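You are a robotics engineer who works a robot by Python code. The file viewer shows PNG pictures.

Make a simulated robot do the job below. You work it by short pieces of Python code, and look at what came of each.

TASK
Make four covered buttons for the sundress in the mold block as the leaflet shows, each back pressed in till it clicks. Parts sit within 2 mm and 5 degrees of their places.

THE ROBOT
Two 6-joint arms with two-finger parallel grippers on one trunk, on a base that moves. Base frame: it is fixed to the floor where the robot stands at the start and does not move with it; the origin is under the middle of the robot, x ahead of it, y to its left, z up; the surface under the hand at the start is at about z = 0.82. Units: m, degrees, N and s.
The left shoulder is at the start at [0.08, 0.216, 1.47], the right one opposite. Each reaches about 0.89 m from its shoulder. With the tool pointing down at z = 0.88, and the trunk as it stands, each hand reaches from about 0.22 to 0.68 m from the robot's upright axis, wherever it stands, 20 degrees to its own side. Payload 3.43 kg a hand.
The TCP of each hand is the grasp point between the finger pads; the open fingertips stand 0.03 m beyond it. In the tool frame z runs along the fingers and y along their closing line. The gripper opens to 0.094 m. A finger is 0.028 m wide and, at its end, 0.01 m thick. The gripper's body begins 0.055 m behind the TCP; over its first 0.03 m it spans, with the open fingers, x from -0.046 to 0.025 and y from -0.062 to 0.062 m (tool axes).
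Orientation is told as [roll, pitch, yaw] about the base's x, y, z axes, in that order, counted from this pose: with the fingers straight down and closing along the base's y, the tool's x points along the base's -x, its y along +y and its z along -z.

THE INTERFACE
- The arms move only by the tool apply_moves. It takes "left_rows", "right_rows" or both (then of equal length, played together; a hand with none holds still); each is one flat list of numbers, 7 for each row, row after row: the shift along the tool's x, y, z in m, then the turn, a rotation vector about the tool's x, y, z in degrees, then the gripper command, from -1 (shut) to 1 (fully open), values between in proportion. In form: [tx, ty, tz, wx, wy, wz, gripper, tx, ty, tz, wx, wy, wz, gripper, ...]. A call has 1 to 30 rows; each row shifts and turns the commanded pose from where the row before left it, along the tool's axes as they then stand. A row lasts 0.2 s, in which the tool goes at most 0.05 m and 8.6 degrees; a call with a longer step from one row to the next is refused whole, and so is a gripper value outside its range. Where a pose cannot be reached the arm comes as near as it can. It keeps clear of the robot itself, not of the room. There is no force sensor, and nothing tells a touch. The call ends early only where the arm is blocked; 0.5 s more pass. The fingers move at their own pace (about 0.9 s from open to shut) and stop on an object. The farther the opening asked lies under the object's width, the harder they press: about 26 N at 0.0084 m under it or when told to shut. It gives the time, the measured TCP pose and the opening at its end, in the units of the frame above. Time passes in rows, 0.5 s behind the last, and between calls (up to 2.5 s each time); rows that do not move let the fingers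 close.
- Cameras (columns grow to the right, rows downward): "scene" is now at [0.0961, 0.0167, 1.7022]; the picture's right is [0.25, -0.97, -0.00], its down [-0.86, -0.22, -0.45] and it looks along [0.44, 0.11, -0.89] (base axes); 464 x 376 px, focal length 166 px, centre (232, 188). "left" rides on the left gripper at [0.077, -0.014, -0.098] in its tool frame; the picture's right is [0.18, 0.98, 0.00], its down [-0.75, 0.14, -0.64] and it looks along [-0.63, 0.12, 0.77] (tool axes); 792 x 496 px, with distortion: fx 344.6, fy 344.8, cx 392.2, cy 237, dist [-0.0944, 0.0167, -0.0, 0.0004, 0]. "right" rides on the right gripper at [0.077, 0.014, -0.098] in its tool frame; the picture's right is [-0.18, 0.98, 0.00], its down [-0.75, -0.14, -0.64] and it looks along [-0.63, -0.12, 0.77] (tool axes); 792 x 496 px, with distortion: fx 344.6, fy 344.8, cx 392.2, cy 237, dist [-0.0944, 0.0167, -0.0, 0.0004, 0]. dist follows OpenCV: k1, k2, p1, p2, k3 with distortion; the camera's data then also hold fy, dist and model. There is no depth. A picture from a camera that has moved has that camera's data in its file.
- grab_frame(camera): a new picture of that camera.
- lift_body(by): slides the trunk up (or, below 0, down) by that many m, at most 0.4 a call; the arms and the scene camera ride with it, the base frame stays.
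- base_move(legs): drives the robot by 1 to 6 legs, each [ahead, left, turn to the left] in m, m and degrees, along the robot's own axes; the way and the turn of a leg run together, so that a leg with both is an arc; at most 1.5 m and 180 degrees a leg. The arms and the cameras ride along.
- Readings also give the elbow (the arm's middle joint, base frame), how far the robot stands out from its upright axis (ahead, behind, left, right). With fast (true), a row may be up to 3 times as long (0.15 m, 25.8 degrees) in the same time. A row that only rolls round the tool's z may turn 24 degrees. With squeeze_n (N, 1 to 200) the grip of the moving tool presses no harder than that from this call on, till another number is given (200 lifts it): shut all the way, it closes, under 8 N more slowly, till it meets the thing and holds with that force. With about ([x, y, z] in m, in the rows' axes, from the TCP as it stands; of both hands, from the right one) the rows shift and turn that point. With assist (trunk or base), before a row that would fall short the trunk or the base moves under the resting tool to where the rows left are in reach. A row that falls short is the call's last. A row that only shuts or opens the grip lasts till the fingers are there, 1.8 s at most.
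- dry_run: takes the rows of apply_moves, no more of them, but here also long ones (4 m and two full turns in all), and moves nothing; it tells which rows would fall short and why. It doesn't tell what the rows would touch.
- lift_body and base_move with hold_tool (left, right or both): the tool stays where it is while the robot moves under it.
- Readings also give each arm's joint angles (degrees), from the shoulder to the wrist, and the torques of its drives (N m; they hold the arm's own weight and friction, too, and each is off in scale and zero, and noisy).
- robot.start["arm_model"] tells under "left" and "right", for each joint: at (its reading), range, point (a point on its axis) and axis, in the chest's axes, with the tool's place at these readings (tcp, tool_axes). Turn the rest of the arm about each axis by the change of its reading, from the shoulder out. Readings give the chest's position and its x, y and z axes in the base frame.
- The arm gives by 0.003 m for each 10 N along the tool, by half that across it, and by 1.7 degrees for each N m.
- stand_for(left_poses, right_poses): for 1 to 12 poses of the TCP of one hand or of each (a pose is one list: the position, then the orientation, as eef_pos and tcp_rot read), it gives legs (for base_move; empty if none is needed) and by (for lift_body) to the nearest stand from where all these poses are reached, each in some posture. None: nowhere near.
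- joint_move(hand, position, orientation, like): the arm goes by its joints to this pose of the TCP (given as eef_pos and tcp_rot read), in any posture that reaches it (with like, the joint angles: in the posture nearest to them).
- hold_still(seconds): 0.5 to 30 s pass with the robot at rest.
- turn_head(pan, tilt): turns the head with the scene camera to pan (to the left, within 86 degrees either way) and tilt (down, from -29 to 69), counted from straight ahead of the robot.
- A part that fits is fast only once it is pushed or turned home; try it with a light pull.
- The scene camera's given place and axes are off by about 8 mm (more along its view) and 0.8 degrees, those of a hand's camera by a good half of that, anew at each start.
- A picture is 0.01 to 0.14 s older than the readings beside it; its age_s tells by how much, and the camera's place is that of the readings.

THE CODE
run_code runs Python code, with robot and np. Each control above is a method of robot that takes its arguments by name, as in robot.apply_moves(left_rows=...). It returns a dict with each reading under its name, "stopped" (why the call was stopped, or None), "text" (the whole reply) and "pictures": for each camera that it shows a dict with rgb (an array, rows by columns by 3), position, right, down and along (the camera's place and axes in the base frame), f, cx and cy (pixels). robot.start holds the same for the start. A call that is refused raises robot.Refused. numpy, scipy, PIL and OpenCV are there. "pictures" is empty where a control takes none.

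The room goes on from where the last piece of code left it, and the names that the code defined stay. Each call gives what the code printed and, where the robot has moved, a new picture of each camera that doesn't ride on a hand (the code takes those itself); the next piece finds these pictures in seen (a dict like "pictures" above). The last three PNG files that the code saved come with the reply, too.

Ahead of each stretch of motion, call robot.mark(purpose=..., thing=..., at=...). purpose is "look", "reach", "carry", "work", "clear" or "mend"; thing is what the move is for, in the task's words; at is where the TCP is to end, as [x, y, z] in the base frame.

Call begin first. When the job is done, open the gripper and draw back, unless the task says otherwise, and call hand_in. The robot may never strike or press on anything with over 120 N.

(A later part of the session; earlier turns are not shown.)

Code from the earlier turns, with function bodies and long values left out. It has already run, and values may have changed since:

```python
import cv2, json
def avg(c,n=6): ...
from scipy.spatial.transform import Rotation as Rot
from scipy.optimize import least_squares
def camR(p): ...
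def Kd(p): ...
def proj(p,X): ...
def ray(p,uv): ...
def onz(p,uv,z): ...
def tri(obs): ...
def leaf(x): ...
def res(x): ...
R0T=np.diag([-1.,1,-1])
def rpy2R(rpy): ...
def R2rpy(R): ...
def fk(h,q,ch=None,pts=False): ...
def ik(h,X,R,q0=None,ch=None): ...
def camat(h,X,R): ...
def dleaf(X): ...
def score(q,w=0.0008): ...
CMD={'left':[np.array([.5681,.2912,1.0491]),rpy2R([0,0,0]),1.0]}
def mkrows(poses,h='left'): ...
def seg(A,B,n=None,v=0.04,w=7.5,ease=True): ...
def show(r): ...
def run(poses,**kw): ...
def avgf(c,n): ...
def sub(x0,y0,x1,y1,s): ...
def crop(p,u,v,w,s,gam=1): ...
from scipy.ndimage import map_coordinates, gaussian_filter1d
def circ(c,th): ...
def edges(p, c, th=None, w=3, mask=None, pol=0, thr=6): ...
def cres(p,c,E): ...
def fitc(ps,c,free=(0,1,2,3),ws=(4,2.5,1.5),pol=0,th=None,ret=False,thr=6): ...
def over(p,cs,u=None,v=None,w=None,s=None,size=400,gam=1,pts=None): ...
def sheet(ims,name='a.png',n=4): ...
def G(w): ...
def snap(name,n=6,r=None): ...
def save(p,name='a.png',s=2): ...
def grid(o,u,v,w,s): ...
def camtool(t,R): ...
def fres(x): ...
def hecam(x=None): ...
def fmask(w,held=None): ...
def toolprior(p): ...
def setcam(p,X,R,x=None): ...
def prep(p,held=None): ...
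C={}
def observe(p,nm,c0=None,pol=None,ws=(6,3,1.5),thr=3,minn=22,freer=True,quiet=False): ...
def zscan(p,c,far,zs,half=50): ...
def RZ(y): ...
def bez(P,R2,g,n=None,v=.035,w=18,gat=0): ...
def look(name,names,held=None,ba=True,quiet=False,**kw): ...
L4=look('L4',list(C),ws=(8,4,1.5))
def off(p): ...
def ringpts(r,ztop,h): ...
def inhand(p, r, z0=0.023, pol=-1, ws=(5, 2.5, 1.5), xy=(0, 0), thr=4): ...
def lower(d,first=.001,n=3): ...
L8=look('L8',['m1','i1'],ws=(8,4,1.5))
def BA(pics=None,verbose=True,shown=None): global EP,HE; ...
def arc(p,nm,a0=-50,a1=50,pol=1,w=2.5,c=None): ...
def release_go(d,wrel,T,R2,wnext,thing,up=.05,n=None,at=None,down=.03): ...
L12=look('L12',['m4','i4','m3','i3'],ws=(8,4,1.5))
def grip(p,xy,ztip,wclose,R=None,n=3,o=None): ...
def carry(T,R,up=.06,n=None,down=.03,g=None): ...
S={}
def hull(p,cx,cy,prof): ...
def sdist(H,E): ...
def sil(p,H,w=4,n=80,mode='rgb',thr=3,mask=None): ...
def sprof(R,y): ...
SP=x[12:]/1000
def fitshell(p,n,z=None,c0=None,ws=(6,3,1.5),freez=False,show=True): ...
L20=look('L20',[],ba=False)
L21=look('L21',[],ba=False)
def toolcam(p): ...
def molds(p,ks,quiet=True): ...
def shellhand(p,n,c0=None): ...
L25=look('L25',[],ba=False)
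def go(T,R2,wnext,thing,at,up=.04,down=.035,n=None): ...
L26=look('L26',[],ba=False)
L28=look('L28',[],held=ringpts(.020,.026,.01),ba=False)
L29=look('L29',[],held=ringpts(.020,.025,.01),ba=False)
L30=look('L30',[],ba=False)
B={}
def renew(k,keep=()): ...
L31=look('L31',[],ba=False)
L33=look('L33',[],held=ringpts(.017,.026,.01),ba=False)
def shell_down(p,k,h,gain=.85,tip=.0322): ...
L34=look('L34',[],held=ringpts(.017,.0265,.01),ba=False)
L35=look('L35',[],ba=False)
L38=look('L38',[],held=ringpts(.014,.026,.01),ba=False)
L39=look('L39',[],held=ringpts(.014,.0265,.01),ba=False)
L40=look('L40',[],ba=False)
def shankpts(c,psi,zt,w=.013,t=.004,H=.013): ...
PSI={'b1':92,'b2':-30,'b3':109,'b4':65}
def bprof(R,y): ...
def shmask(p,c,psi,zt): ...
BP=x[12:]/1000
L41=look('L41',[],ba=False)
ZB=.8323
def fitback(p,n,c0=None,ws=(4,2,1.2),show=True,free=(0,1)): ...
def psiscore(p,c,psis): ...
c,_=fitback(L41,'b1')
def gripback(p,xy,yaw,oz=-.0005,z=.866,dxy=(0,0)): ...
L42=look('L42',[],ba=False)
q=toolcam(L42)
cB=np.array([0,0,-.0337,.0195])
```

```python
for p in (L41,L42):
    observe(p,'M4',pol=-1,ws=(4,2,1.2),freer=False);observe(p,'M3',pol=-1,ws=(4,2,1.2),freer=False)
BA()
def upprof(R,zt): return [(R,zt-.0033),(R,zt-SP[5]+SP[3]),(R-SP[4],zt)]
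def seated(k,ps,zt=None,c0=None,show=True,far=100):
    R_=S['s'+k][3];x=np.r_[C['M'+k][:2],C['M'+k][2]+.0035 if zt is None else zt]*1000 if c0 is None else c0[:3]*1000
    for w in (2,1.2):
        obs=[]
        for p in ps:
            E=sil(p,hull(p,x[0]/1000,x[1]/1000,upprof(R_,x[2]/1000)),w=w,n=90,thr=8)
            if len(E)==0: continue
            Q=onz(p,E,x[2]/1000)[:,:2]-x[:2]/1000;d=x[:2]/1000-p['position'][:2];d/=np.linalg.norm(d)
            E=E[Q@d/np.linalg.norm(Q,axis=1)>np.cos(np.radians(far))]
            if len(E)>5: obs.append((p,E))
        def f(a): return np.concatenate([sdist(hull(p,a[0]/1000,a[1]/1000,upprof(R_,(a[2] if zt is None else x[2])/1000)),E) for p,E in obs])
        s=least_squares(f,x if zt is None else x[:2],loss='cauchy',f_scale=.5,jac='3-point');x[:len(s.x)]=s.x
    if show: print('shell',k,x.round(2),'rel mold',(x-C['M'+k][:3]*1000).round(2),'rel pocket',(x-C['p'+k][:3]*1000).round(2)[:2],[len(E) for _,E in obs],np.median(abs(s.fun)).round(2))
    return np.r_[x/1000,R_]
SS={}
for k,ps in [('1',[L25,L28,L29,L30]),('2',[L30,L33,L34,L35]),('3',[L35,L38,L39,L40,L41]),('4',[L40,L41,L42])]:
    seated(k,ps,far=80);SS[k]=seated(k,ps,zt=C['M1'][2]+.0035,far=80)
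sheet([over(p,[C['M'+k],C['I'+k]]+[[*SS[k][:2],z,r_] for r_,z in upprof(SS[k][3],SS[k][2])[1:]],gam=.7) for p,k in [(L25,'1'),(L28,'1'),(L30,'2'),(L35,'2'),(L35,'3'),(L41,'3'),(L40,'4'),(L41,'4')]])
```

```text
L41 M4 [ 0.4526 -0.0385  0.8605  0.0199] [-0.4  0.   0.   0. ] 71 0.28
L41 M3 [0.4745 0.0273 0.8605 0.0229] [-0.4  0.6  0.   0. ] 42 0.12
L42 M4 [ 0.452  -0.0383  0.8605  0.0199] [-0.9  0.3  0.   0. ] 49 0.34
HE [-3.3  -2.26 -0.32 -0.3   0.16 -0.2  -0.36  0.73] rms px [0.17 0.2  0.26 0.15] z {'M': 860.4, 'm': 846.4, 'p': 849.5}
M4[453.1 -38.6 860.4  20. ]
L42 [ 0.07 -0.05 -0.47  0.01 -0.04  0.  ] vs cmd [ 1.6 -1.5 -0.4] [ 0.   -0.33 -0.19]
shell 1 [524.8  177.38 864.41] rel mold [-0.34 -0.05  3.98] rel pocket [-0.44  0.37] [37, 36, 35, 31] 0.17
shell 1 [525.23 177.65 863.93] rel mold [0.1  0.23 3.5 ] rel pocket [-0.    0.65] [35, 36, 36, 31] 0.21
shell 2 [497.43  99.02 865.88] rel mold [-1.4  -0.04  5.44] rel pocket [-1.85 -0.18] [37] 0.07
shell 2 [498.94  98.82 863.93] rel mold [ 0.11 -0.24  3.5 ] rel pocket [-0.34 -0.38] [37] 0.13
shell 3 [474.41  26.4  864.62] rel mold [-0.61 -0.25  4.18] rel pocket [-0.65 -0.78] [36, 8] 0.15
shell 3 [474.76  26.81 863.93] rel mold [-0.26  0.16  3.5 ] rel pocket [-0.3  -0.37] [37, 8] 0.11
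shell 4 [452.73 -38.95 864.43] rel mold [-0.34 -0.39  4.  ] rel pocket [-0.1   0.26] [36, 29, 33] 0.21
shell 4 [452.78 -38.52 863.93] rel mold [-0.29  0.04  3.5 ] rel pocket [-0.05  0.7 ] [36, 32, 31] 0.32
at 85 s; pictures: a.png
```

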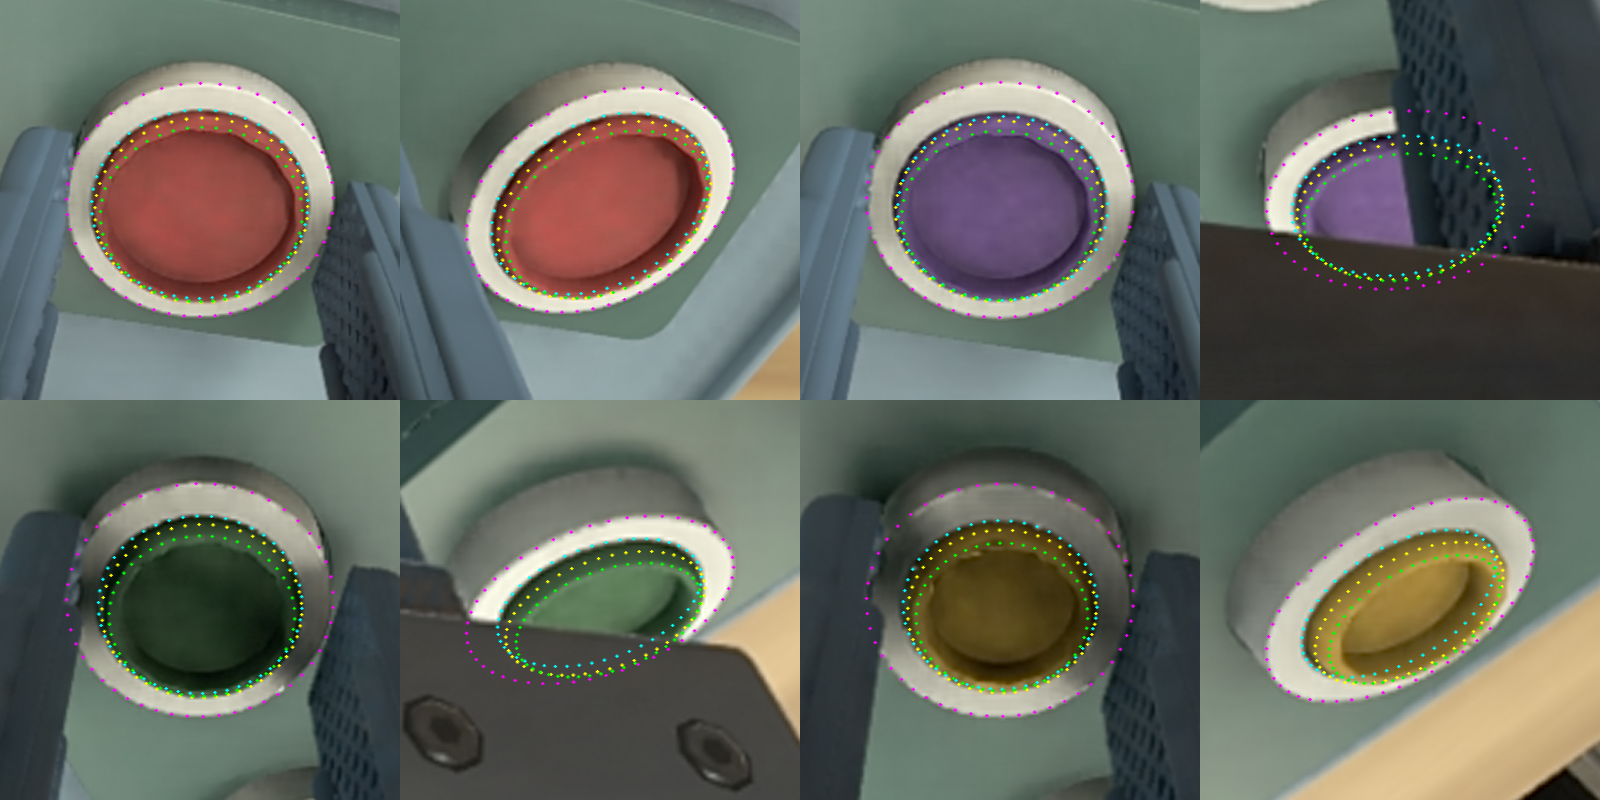

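```python
PP=np.array([C['p'+k][:2] for k in '1234']);dv=PP[0]-PP[3];YB=np.degrees(np.arctan2(dv[1],dv[0]));print(YB)
ZS=.8641
hB=np.array([.0002,.0001,L42['X'][2]-ZB])   # tool frame
robot.mark(purpose='carry',thing='back (largest)',at=[*SS['1'][:2],.898])
OFFP=np.array([.0008,-.0016,-.0006])
tgt=(SS['1'][:2]+C['M1'][:2])/2
T=np.array([*tgt,ZS+.008])-RZ(YB)@hB-OFFP
r=carry(T,RZ(YB),up=.075)
def backmask(r_,z): return np.vstack([ringpts(r_,z,.005)])
L43=look('L43',[],held=backmask(.0195,hB[2]),ba=False)
observe(L43,'M2',pol=-1,ws=(5,3,1.5),minn=12,freer=False);observe(L43,'M1',pol=-1,ws=(4,2,1.5),minn=12,freer=False);BA();save(L43)
def showback(p,k,hB,size=800,gam=.7):
    b=p['X']+p['R']@hB;r_=B['b'+k][3];print('back',(b*1000).round(2),'shell',(SS[k]*1000).round(2),'mold',(C['M'+k]*1000).round(2))
    return over(p,[C['M'+k],C['I'+k],[*SS[k][:2],ZS,SS[k][3]-.003],[*b,r_]],size=size,gam=gam)
sheet([showback(L43,'1',hB),crop(L43,396,165,70,800/140,.7)],'b.png',n=2)
```

```text
71.48773954294104
None t 88.0 pos [0.5236, 0.1762, 0.9072] rot [-0.4, 0.0, 71.8] w 0.002 | cmd [0.5245 0.1793 0.9065] [ 0.   0.  71.5]
 q [28.0, -11.4, 0.0, 109.0, 0.1, -97.2, 59.2] tau [-1.82, 5.26, -0.71, 7.34, 0.01, -0.42, -0.04] chest [0.1116, -0.0708, 1.4705] right [0.5903, -0.4903, 1.0484]
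L43 M2 [0.4986 0.0994 0.8604 0.026 ] [-0.2  0.4  0.   0. ] 24 0.08
L43 M1 [0.5252 0.178  0.8604 0.029 ] [0.1 0.6 0.  0. ] 49 0.12
HE [-3.27 -2.27 -0.39 -0.3   0.16 -0.2  -0.35  0.75] rms px [0.2  0.26 0.15 0.2 ] z {'M': 860.5, 'm': 846.5, 'p': 849.5}
M2[498.8  99.  860.5  26. ]  M1[525.1 177.5 860.5  29. ]
L43 [-0.01 -0.31 -0.5   0.   -0.    0.04] vs cmd [-0.4 -2.2  0.3] [-0.08 -0.41  0.29]
back [524.24 176.86 873.05] shell [525.23 177.65 863.93  22.87] mold [525.12 177.47 860.51  28.97]
at 88 s; pictures: scene, a.png, b.png
```

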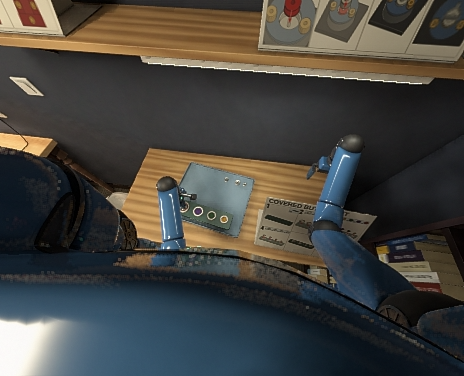

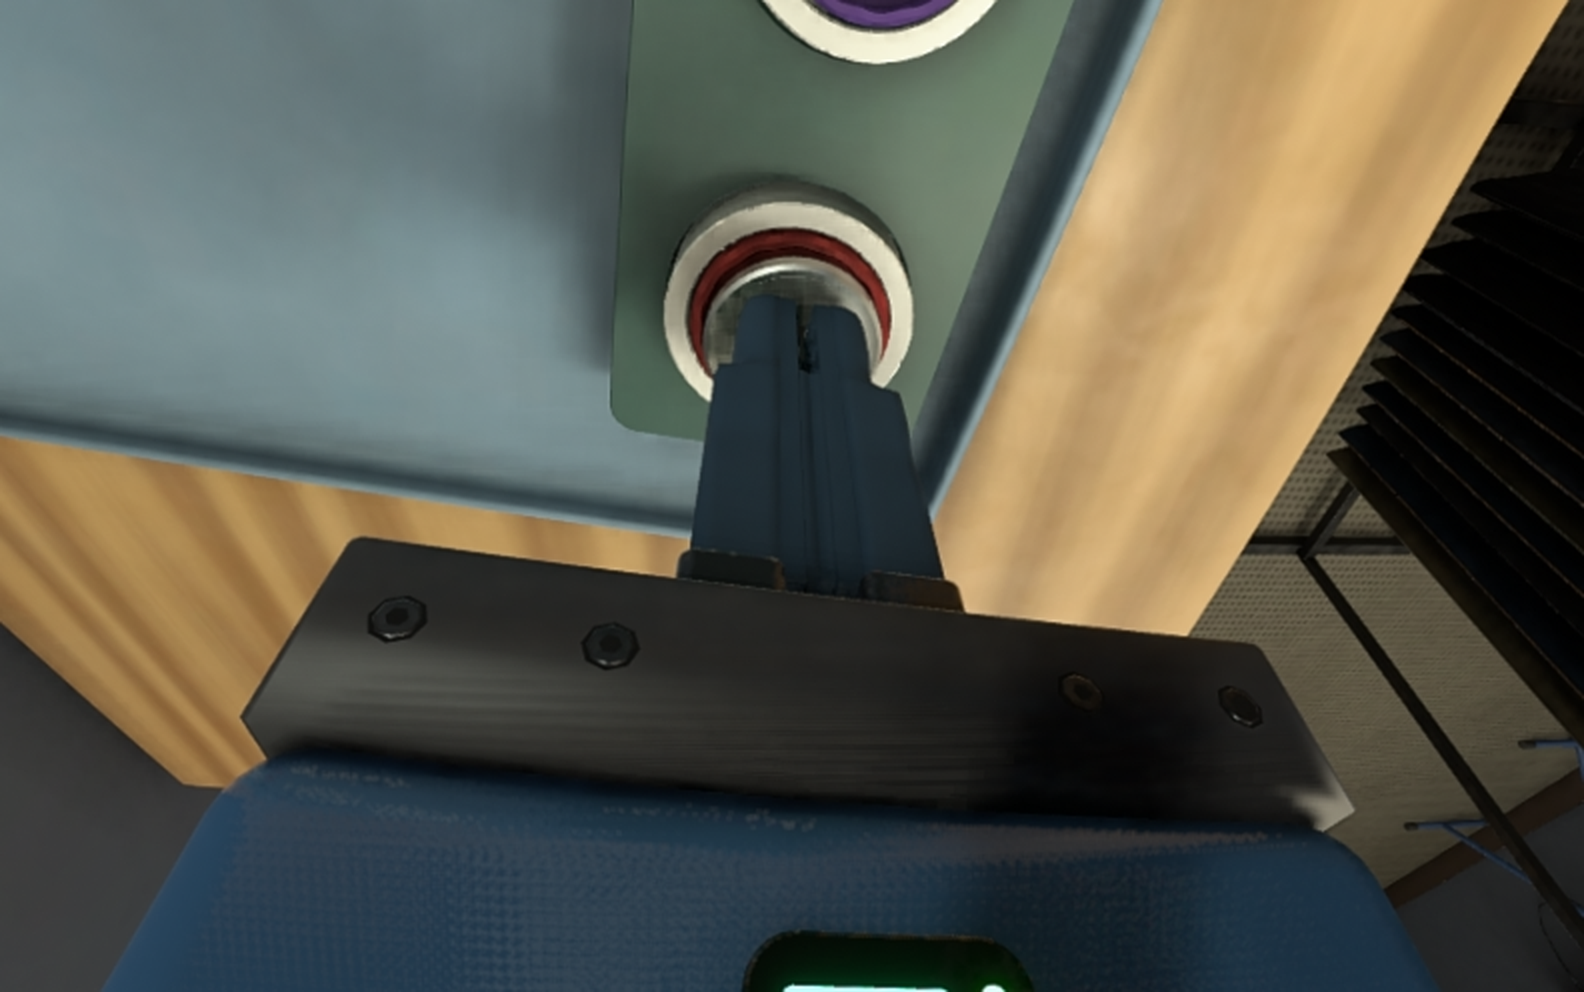

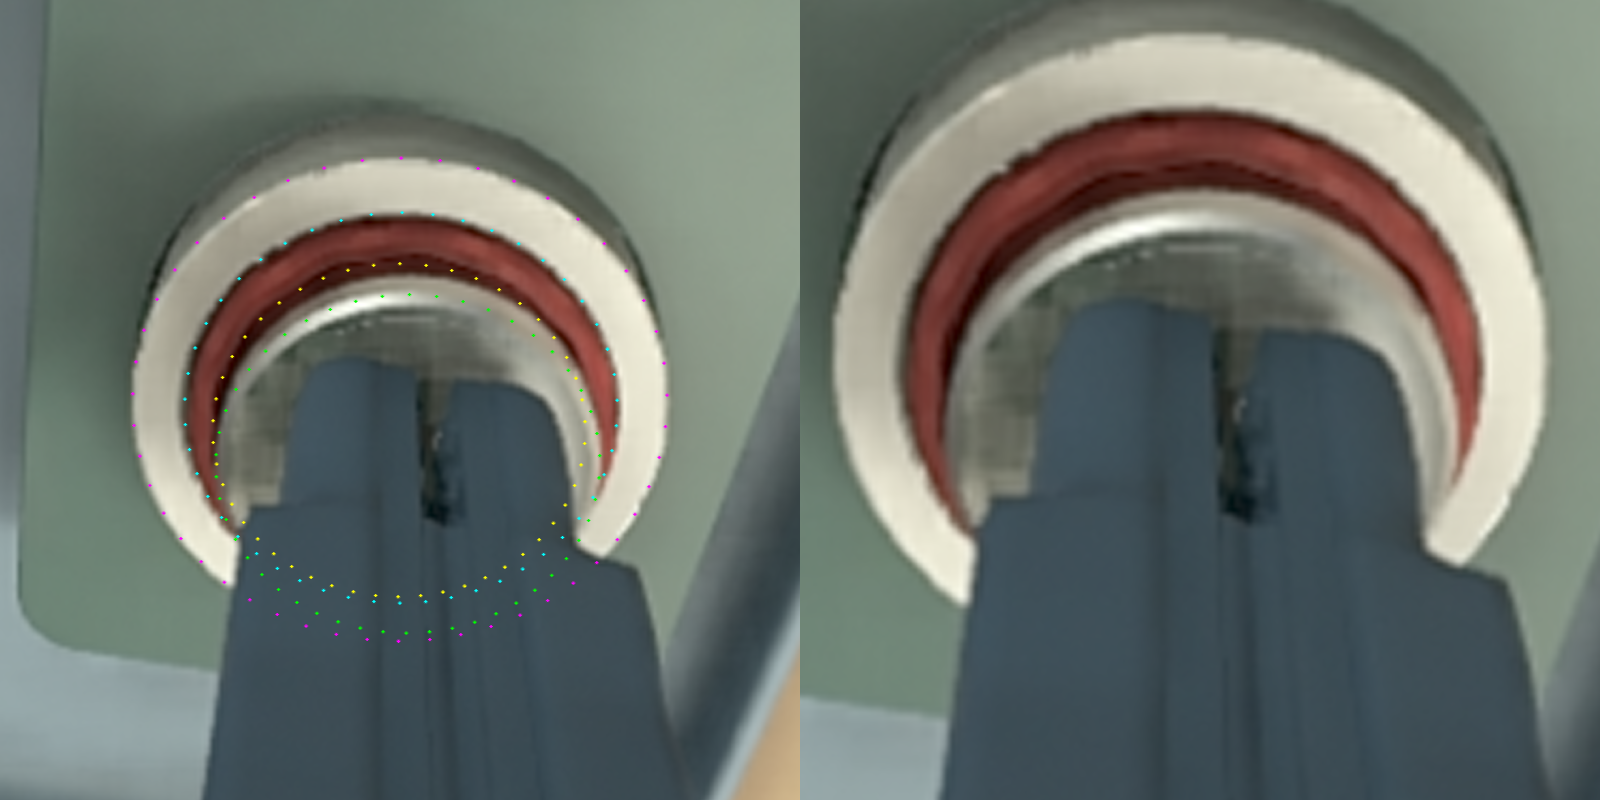

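```python
def backhand(p,k,hB,w=(1.5,1.)):
    q=toolcam(p);r_=B['b'+k][3];c=R0T@hB;pr=lambda z:[(r_-.0005,z),(r_,z-.001),(r_,z-.0046)]
    x=c[:2]*1000
    for w_ in w:
        E=sil(q,hull(q,x[0]/1000,x[1]/1000,pr(c[2])),w=w_,n=100,thr=8)
        s=least_squares(lambda a:sdist(hull(q,a[0]/1000,a[1]/1000,pr(c[2])),E),x,loss='cauchy',f_scale=.4,jac='3-point');x=s.x
    print('back in hand fwd,left',x.round(2),len(E),np.median(abs(s.fun)).round(2))
    return R0T@np.r_[x/1000,c[2]]
h2=backhand(L43,'1',hB);hB[:2]=(hB[:2]+h2[:2])/2
def back_down(p,k,hB,dz=0,gain=.9):
    b=p['X']+p['R']@hB;tgt=(SS[k][:2]+C['M'+k][:2])/2
    d=np.r_[(tgt-b[:2])*gain,ZS+dz-b[2]];print('d',d*1000)
    return run(lower(d,first=.0007,n=4))
r=back_down(L43,'1',hB)
L44=look('L44',[],held=backmask(.0195,hB[2]),ba=False)
observe(L44,'M2',pol=-1,ws=(5,3,1.5),minn=12,freer=False);observe(L44,'M1',pol=-1,ws=(4,2,1.5),minn=12,freer=False);BA()
sheet([showback(L44,'1',hB),crop(L44,396,165,70,800/140,.7)],'b.png',n=2)
```

```text
back in hand fwd,left [-0.21  0.17] 50 0.11
d [ 0.8736  0.6247 -8.9484]
None t 89.3 pos [0.5255, 0.178, 0.899] rot [-0.3, 0.0, 71.6] w 0.002 | cmd [0.5254 0.1799 0.8976] [ 0.   0.  71.5]
 q [28.0, -11.0, 0.0, 107.0, 0.1, -95.7, 59.1] tau [-1.84, 5.19, -0.64, 6.45, 0.11, -0.17, -0.07] chest [0.111, -0.0709, 1.4706] right [0.5899, -0.4904, 1.0486]
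L44 M2 [0.4985 0.0994 0.8605 0.026 ] [-0.2  0.4  0.   0. ] 24 0.13
L44 M1 [0.5252 0.1779 0.8605 0.029 ] [0.1 0.4 0.  0. ] 49 0.11
HE [-3.25 -2.28 -0.41 -0.3   0.16 -0.2  -0.35  0.76] rms px [0.26 0.15 0.18 0.22] z {'M': 860.5, 'm': 846.5, 'p': 849.5}
M2[498.7  99.  860.5  26. ]  M1[525.1 177.5 860.5  29. ]
L44 [-0.07 -0.22 -0.43  0.01 -0.02  0.1 ] vs cmd [ 0.6 -2.2  1. ] [-0.06 -0.3   0.25]
back [525.97 177.57 864.71] shell [525.23 177.65 863.93  22.87] mold [525.13 177.49 860.54  28.98]
at 89 s; pictures: scene, b.png
```

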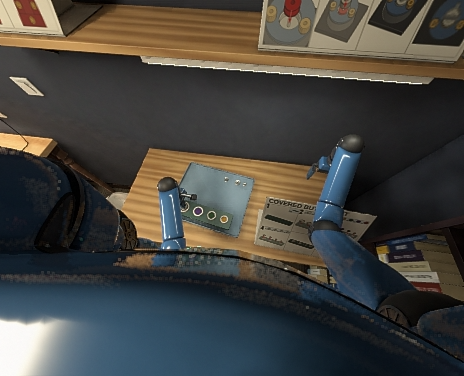

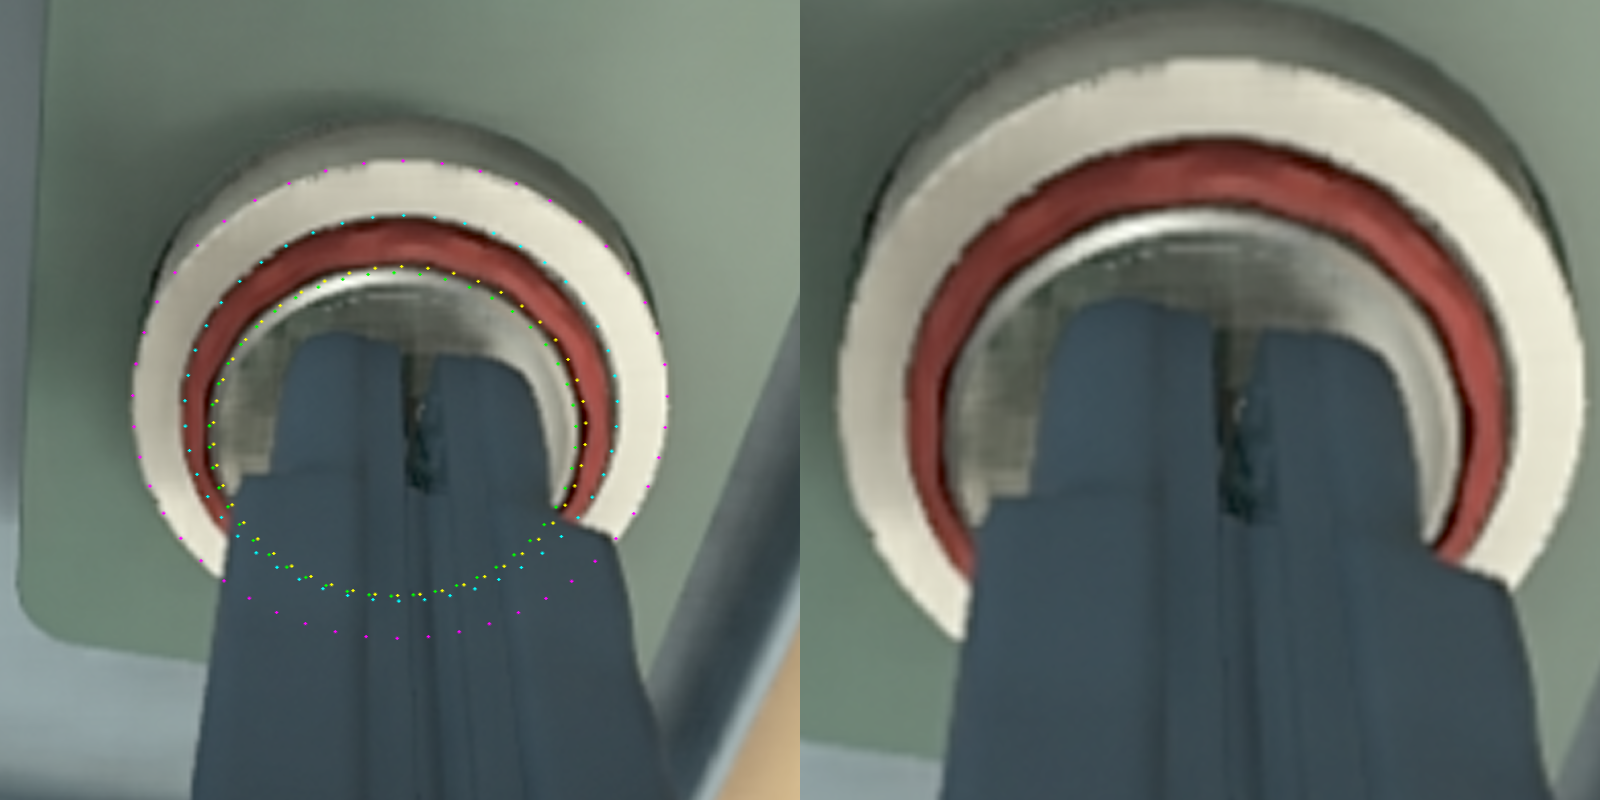

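```python
def status(name,k,hB,others):
    p=look(name,[],held=backmask(B['b'+k][3],hB[2]),ba=False)
    for o in others: observe(p,o,pol=-1,ws=(4,2,1.5),minn=12,freer=False,quiet=True)
    BA(verbose=False)
    print(name,'TCP',(p['X']*1000).round(2),'vs cmd',(off(p)*1000).round(2),'rot',Rot.from_matrix(p['R']@p['cmd'][1].T).as_rotvec(degrees=True).round(2),'back',((p['X']+p['R']@hB)*1000).round(2))
    return p
robot.mark(purpose='work',thing='back (largest)',at=[*SS['1'][:2],.8975])
X,R,g_=CMD['left']
r=run([(X+[-.0005,0,-.002],R,g_),(X+[-.0005,0,-.004],R,g_)])
L45=status('L45','1',hB,['M2','M1'])
sheet([crop(p,396,165,70,800/140,.7) for p in (L44,L45)],'b.png',n=2)
```

```text
None t 89.9 pos [0.5252, 0.1778, 0.8977] rot [-0.5, -0.1, 71.7] w 0.002 | cmd [0.5249 0.1799 0.8936] [ 0.   0.  71.5]
 q [28.3, -11.0, 0.0, 106.8, 0.3, -95.4, 58.9] tau [-1.28, 3.69, -1.09, 4.15, -0.18, -0.19, -0.11] chest [0.1091, -0.0721, 1.4704] right [0.5895, -0.4919, 1.0491]
L45 TCP [525.71 177.89 897.81] vs cmd [ 0.79 -2.03  4.21] rot [-0.1  -0.51  0.26] back [525.82 177.68 863.96]
at 90 s; pictures: scene, b.png
```

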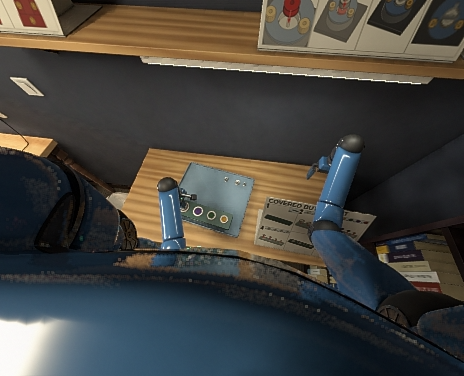

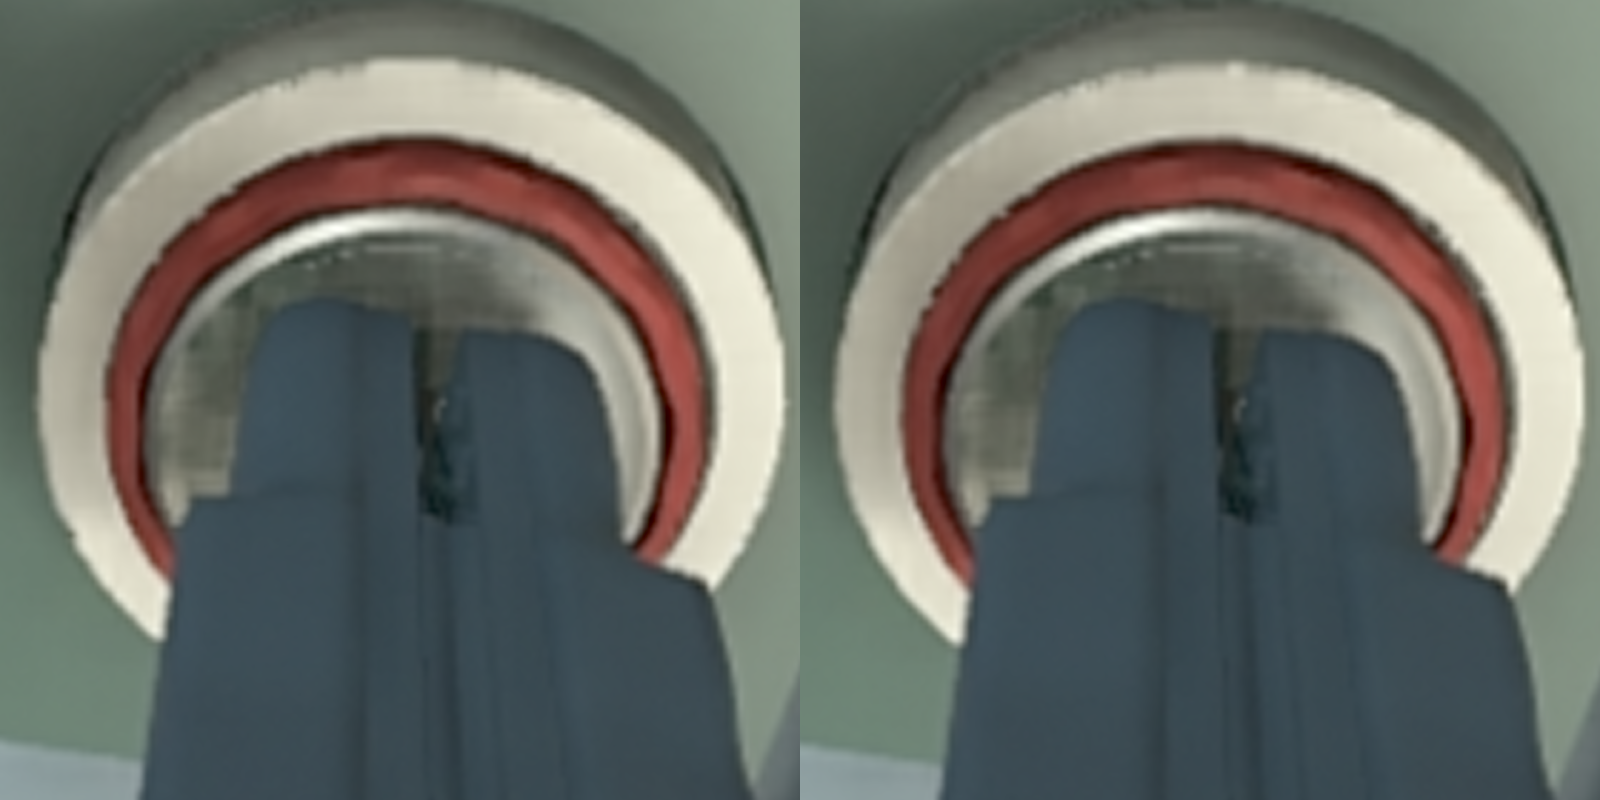

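```python
X,R,g_=CMD['left']
r=run([(X+[0,0,-.0022],R,g_),(X+[0,0,-.0045],R,g_)])
L46=status('L46','1',hB,['M2','M1'])
sheet([crop(p,396,165,70,800/140,.7) for p in (L45,L46)],'b.png',n=2)
```

```text
None t 90.5 pos [0.5251, 0.1779, 0.8973] rot [-0.9, -0.2, 71.6] w 0.002 | cmd [0.5249 0.1799 0.8891] [ 0.   0.  71.5]
 q [28.3, -11.1, 0.0, 106.7, 0.3, -95.0, 58.9] tau [-1.35, -0.34, -0.96, -0.01, -0.12, -0.02, -0.13] chest [0.1083, -0.0724, 1.4699] right [0.5889, -0.4923, 1.0493]
L46 TCP [525.55 178.04 897.35] vs cmd [ 0.63 -1.88  8.25] rot [-0.08 -0.81  0.26] back [525.83 177.84 863.5 ]
at 91 s; pictures: scene, b.png
```

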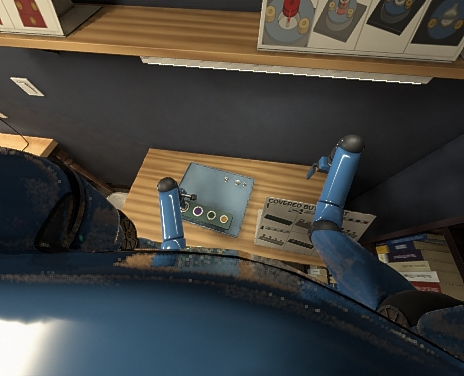

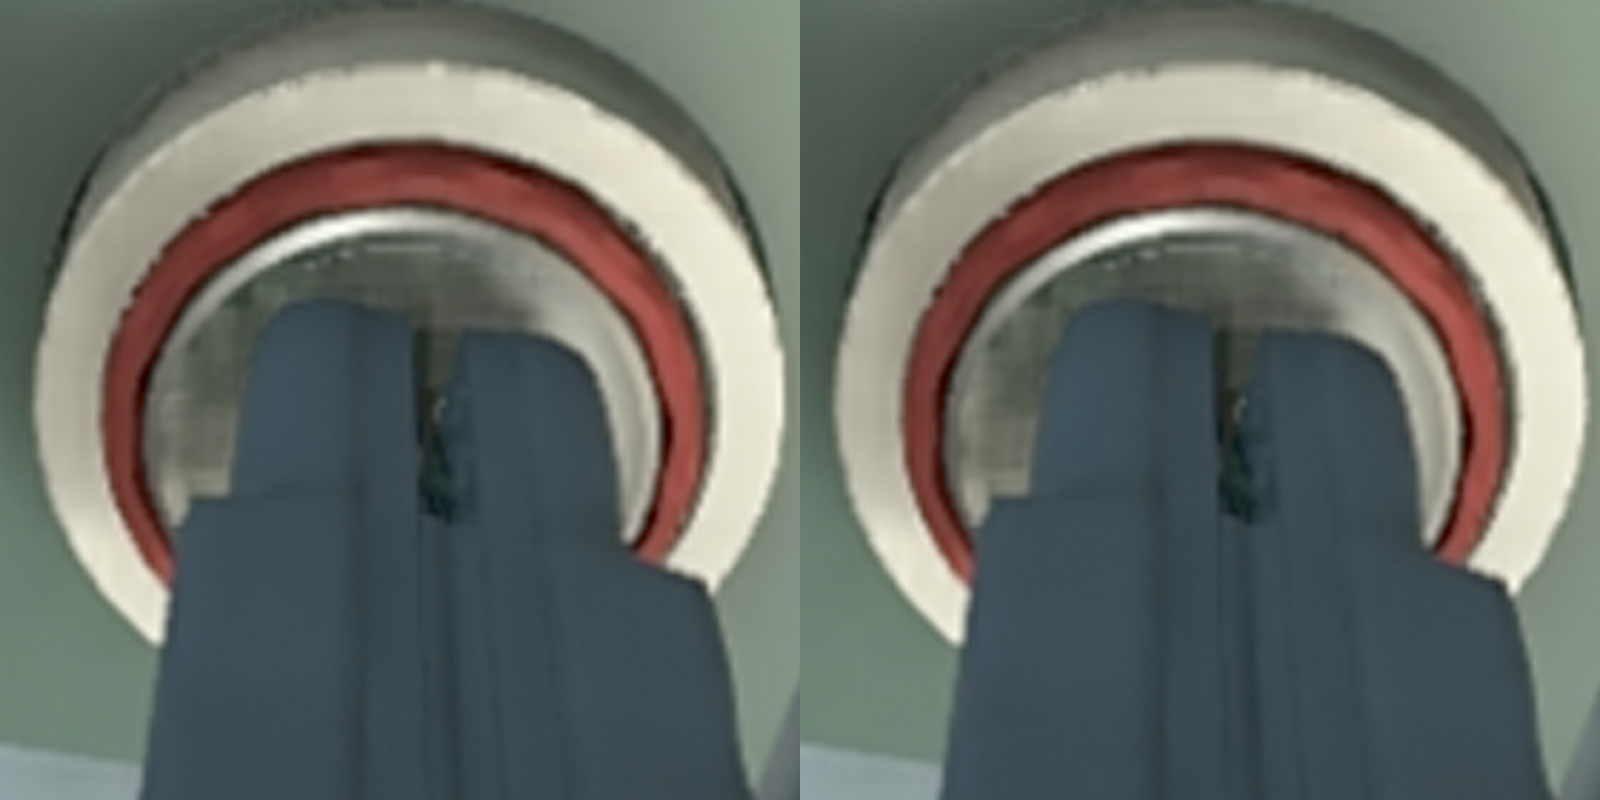

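```python
X,R,g_=CMD['left']
r=run([(np.r_[X[:2],z],R,g_) for z in (.894,.898,.9003)])
L47=status('L47','1',hB,['M2'])
sheet([crop(p,396,165,70,800/140,.7) for p in (L45,L47)],'b.png',n=2)
```

```text
None t 91.6 pos [0.5258, 0.1791, 0.8991] rot [-0.4, -0.1, 71.7] w 0.002 | cmd [0.5249 0.1799 0.9003] [ 0.   0.  71.5]
 q [28.2, -11.1, 0.0, 107.4, 0.2, -96.0, 59.0] tau [-1.49, 5.56, -1.09, 7.58, -0.09, -0.43, -0.04] chest [0.1107, -0.0712, 1.469] right [0.5898, -0.4904, 1.0506]
L47 TCP [526.18 178.79 899.45] vs cmd [ 1.27 -1.13 -0.85] rot [-0.06 -0.37  0.22] back [526.21 178.6  865.61]
at 92 s; pictures: scene, b.png
```

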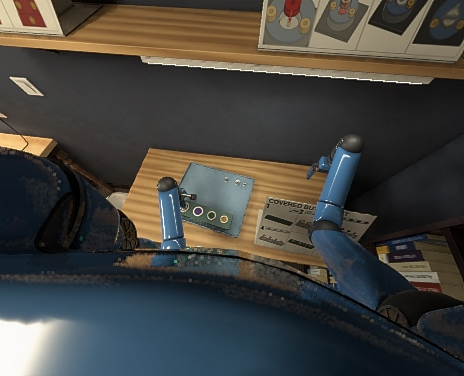

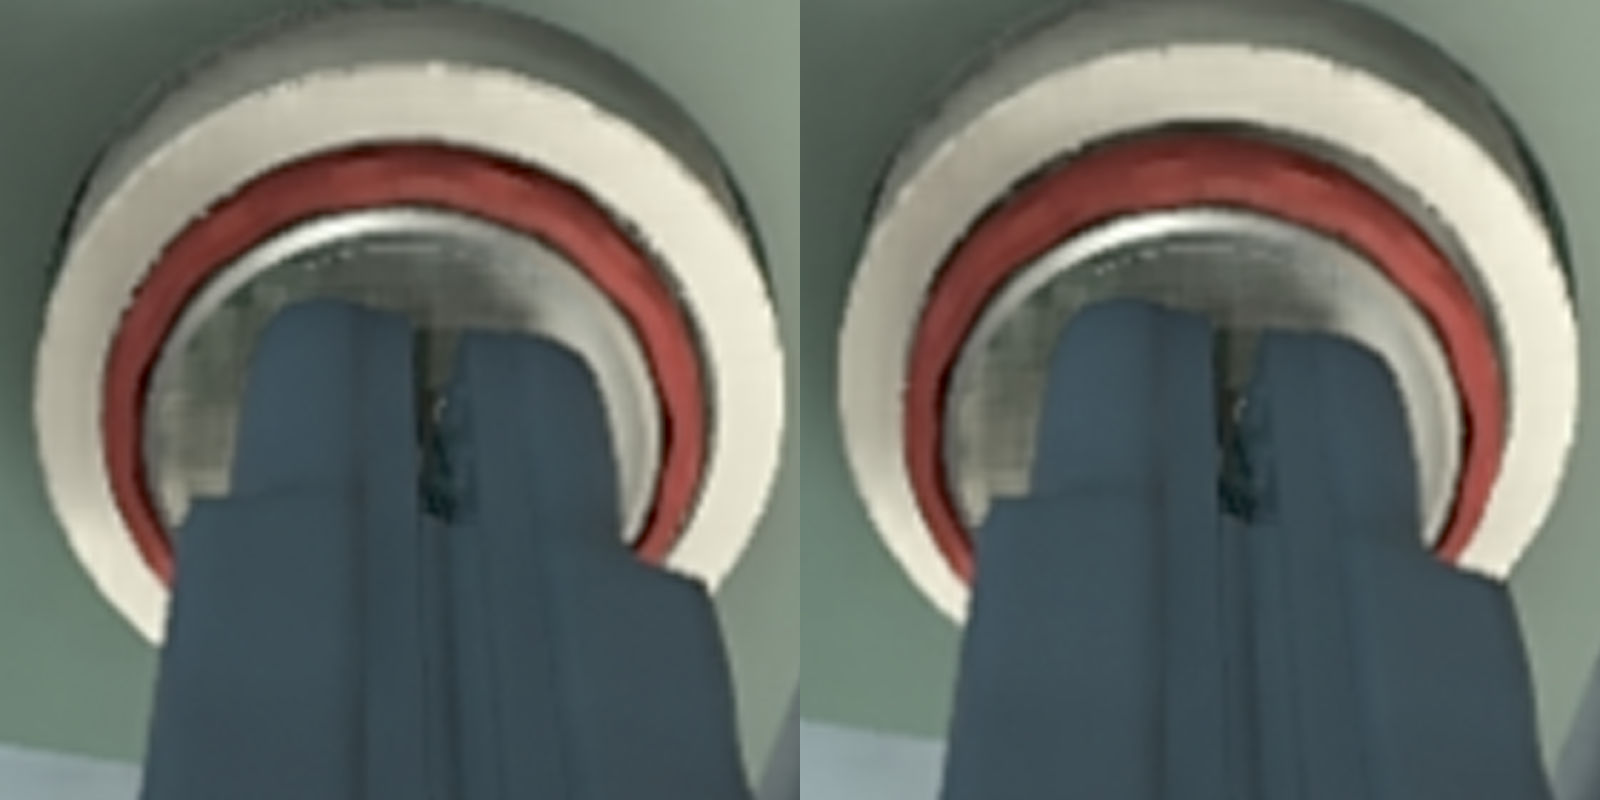

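```python
def setdown(p,k,hB,gain=.85):
    b=p['X']+p['R']@hB;d=np.r_[(C['p'+k][:2]-b[:2])*gain,.8638-b[2]-.0008];print('d',d*1000)
    X,R,g_=CMD['left'];return run([(X+d*[1,1,.3],R,g_),(X+d,R,g_)])
r=setdown(L47,'1',hB)
L48=status('L48','1',hB,['M2'])
print(C['p1'],fitc([L48],C['M1'],free=(0,1),pol=-1,ws=(3,1.5)))
sheet([crop(p,396,165,70,800/140,.7) for p in (L45,L48)],'b.png',n=2)
```

```text
d [-0.9159 -1.3088 -2.6062]
None t 92.4 pos [0.5251, 0.1773, 0.8961] rot [-0.4, -0.1, 71.7] w 0.002 | cmd [0.524  0.1786 0.8977] [ 0.   0.  71.5]
 q [28.1, -11.4, 0.0, 107.3, 0.1, -95.5, 59.1] tau [-1.42, 4.66, -1.2, 6.28, 0.13, -0.28, -0.08] chest [0.1108, -0.071, 1.4692] right [0.5898, -0.4902, 1.0504]
L48 TCP [524.52 177.71 897.36] vs cmd [ 0.52 -0.9  -0.33] rot [-0.   -0.38  0.24] back [524.55 177.56 863.51]
[0.5252 0.1771 0.8496 0.0298] (array([0.525 , 0.1772, 0.8606, 0.029 ]), ([53], 0.14))
at 92 s; pictures: scene, b.png
```

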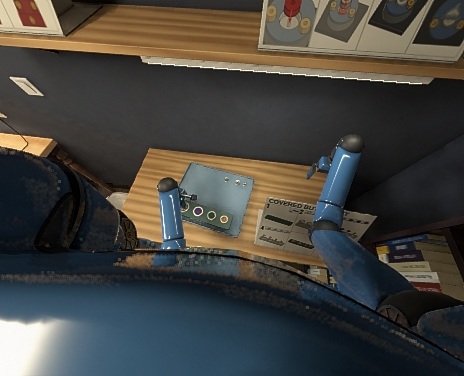

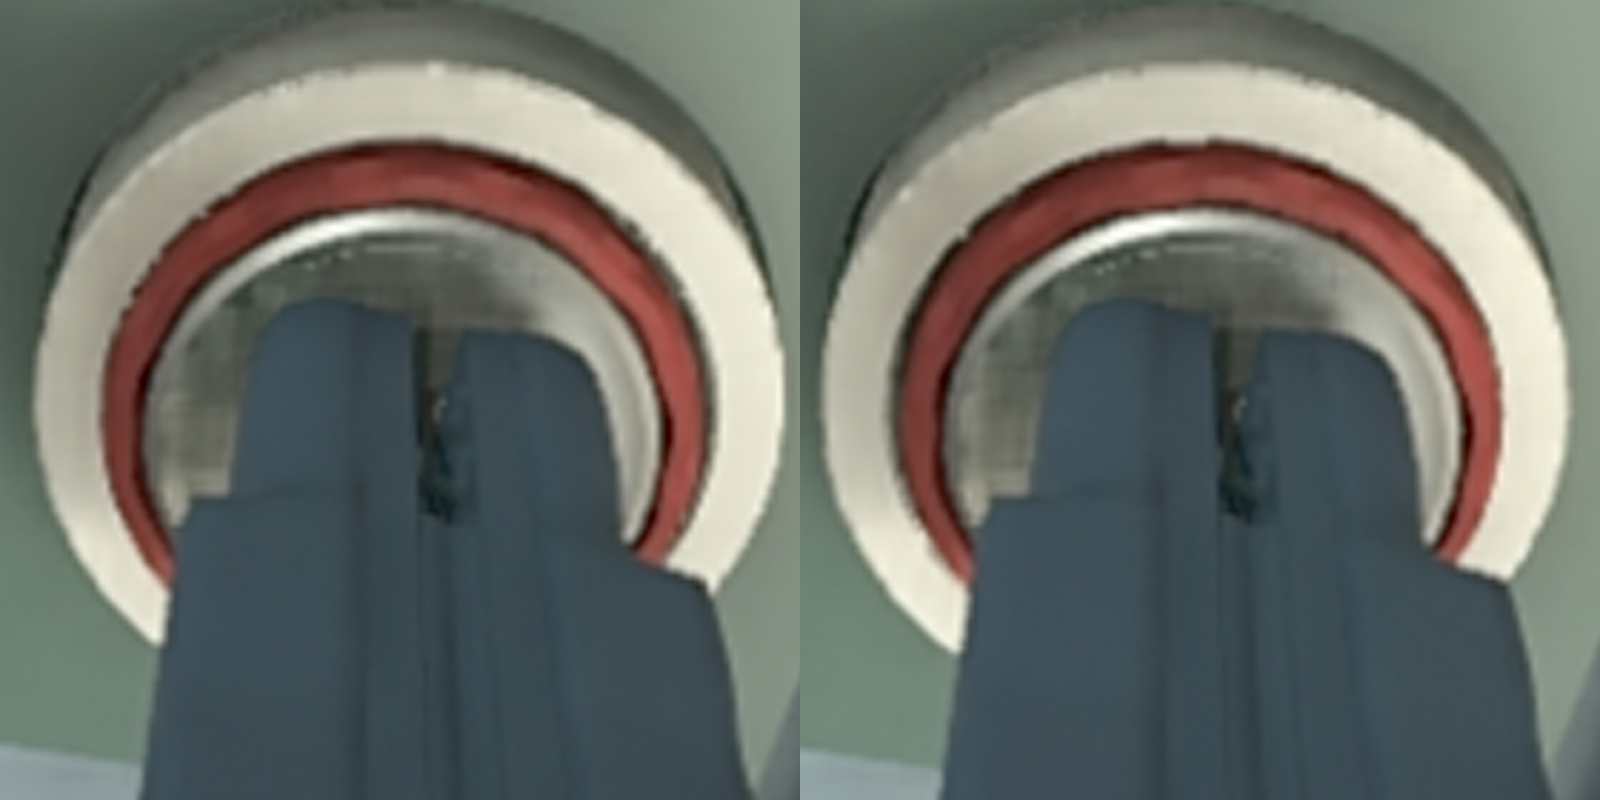

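```python
def letgo(name,k,thing,others,w=.037,dz=.0005):
    X,R,g_=CMD['left'];robot.mark(purpose='clear',thing=thing,at=list(X+[0,0,.02]))
    run([(X+[0,0,dz],R,g_),(X+[0,0,dz],R,G(w))])
    p=look(name,[],ba=False)
    renew(k)
    for o in others: observe(p,o,pol=-1,ws=(4,2,1.5),minn=12,freer=False)
    BA();return p
L49=letgo('L49','1','back (largest)',['M2','M1'])
def showdone(p,k,size=800):
    c=np.r_[C['p'+k][:2],ZS,B['b'+k][3]]
    return over(p,[C['M'+k],c],size=size,gam=.8,pts=shankpts(c,YB,ZS,.012,.003,.012))
sheet([showdone(L49,'1'),crop(L49,396,165,70,800/140,.7)],'b.png',n=2)
OFF=np.array([.0012,-.0014,-.0008])
T=np.array([*B['b3'][:2],.886])-OFF
r=go(T,RZ(107),.037,'back (for the green shell)',[*B['b3'][:2],.866],down=.05,up=.04)
L50=look('L50',[],ba=False);print(off(L50))
c=B['b3'];sheet([over(L50,[[c[0],c[1],z,r_] for r_,z in bprof(c[3],BP)],gam=1.2,size=900,pts=shankpts(c,PSI['b3'],c[2],.012,.003,.012))],'a.png',n=1)
```

```text
None t 93.7 pos [0.5252, 0.1771, 0.8959] rot [-0.4, -0.1, 71.7] w 0.0369 | cmd [0.524  0.1786 0.8982] [ 0.   0.  71.5]
 q [28.0, -11.4, 0.0, 107.3, 0.1, -95.5, 59.2] tau [-1.29, 5.59, -0.9, 7.33, 0.03, -0.47, -0.1] chest [0.1109, -0.071, 1.4691] right [0.5899, -0.4902, 1.0503]
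L49 M2 [0.4992 0.0988 0.8606 0.026 ] [ 0.5 -0.2  0.   0. ] 25 0.1
L49 M1 [0.5255 0.1769 0.8606 0.029 ] [ 0.4 -0.6  0.   0. ] 48 0.15
HE [-3.23 -2.26 -0.44 -0.3   0.16 -0.2  -0.34  0.77] rms px [0.2  0.1  0.16 0.17] z {'M': 860.5, 'm': 846.5, 'p': 849.5}
M2[498.7  99.  860.5  26. ]  M1[525.1 177.2 860.5  29. ]
L49 [-0.44  0.12  0.3   0.01  0.   -0.02] vs cmd [ 0.7 -1.2 -0.9] [ 0.02 -0.4   0.24]
None t 96.7 pos [0.7048, -0.051, 0.8857] rot [-0.2, 0.1, 107.0] w 0.0369 | cmd [ 0.7041 -0.0482  0.8868] [  0.   0. 107.]
 q [-4.4, 22.5, 0.0, 63.8, 0.0, -86.1, 126.9] tau [-1.15, 15.48, -0.73, 7.27, 0.15, -0.38, -0.14] chest [0.1111, -0.0711, 1.4691] right [0.59, -0.4902, 1.0501]
[ 0.0012 -0.0015 -0.0006]
at 97 s; pictures: scene, b.png, a.png
```

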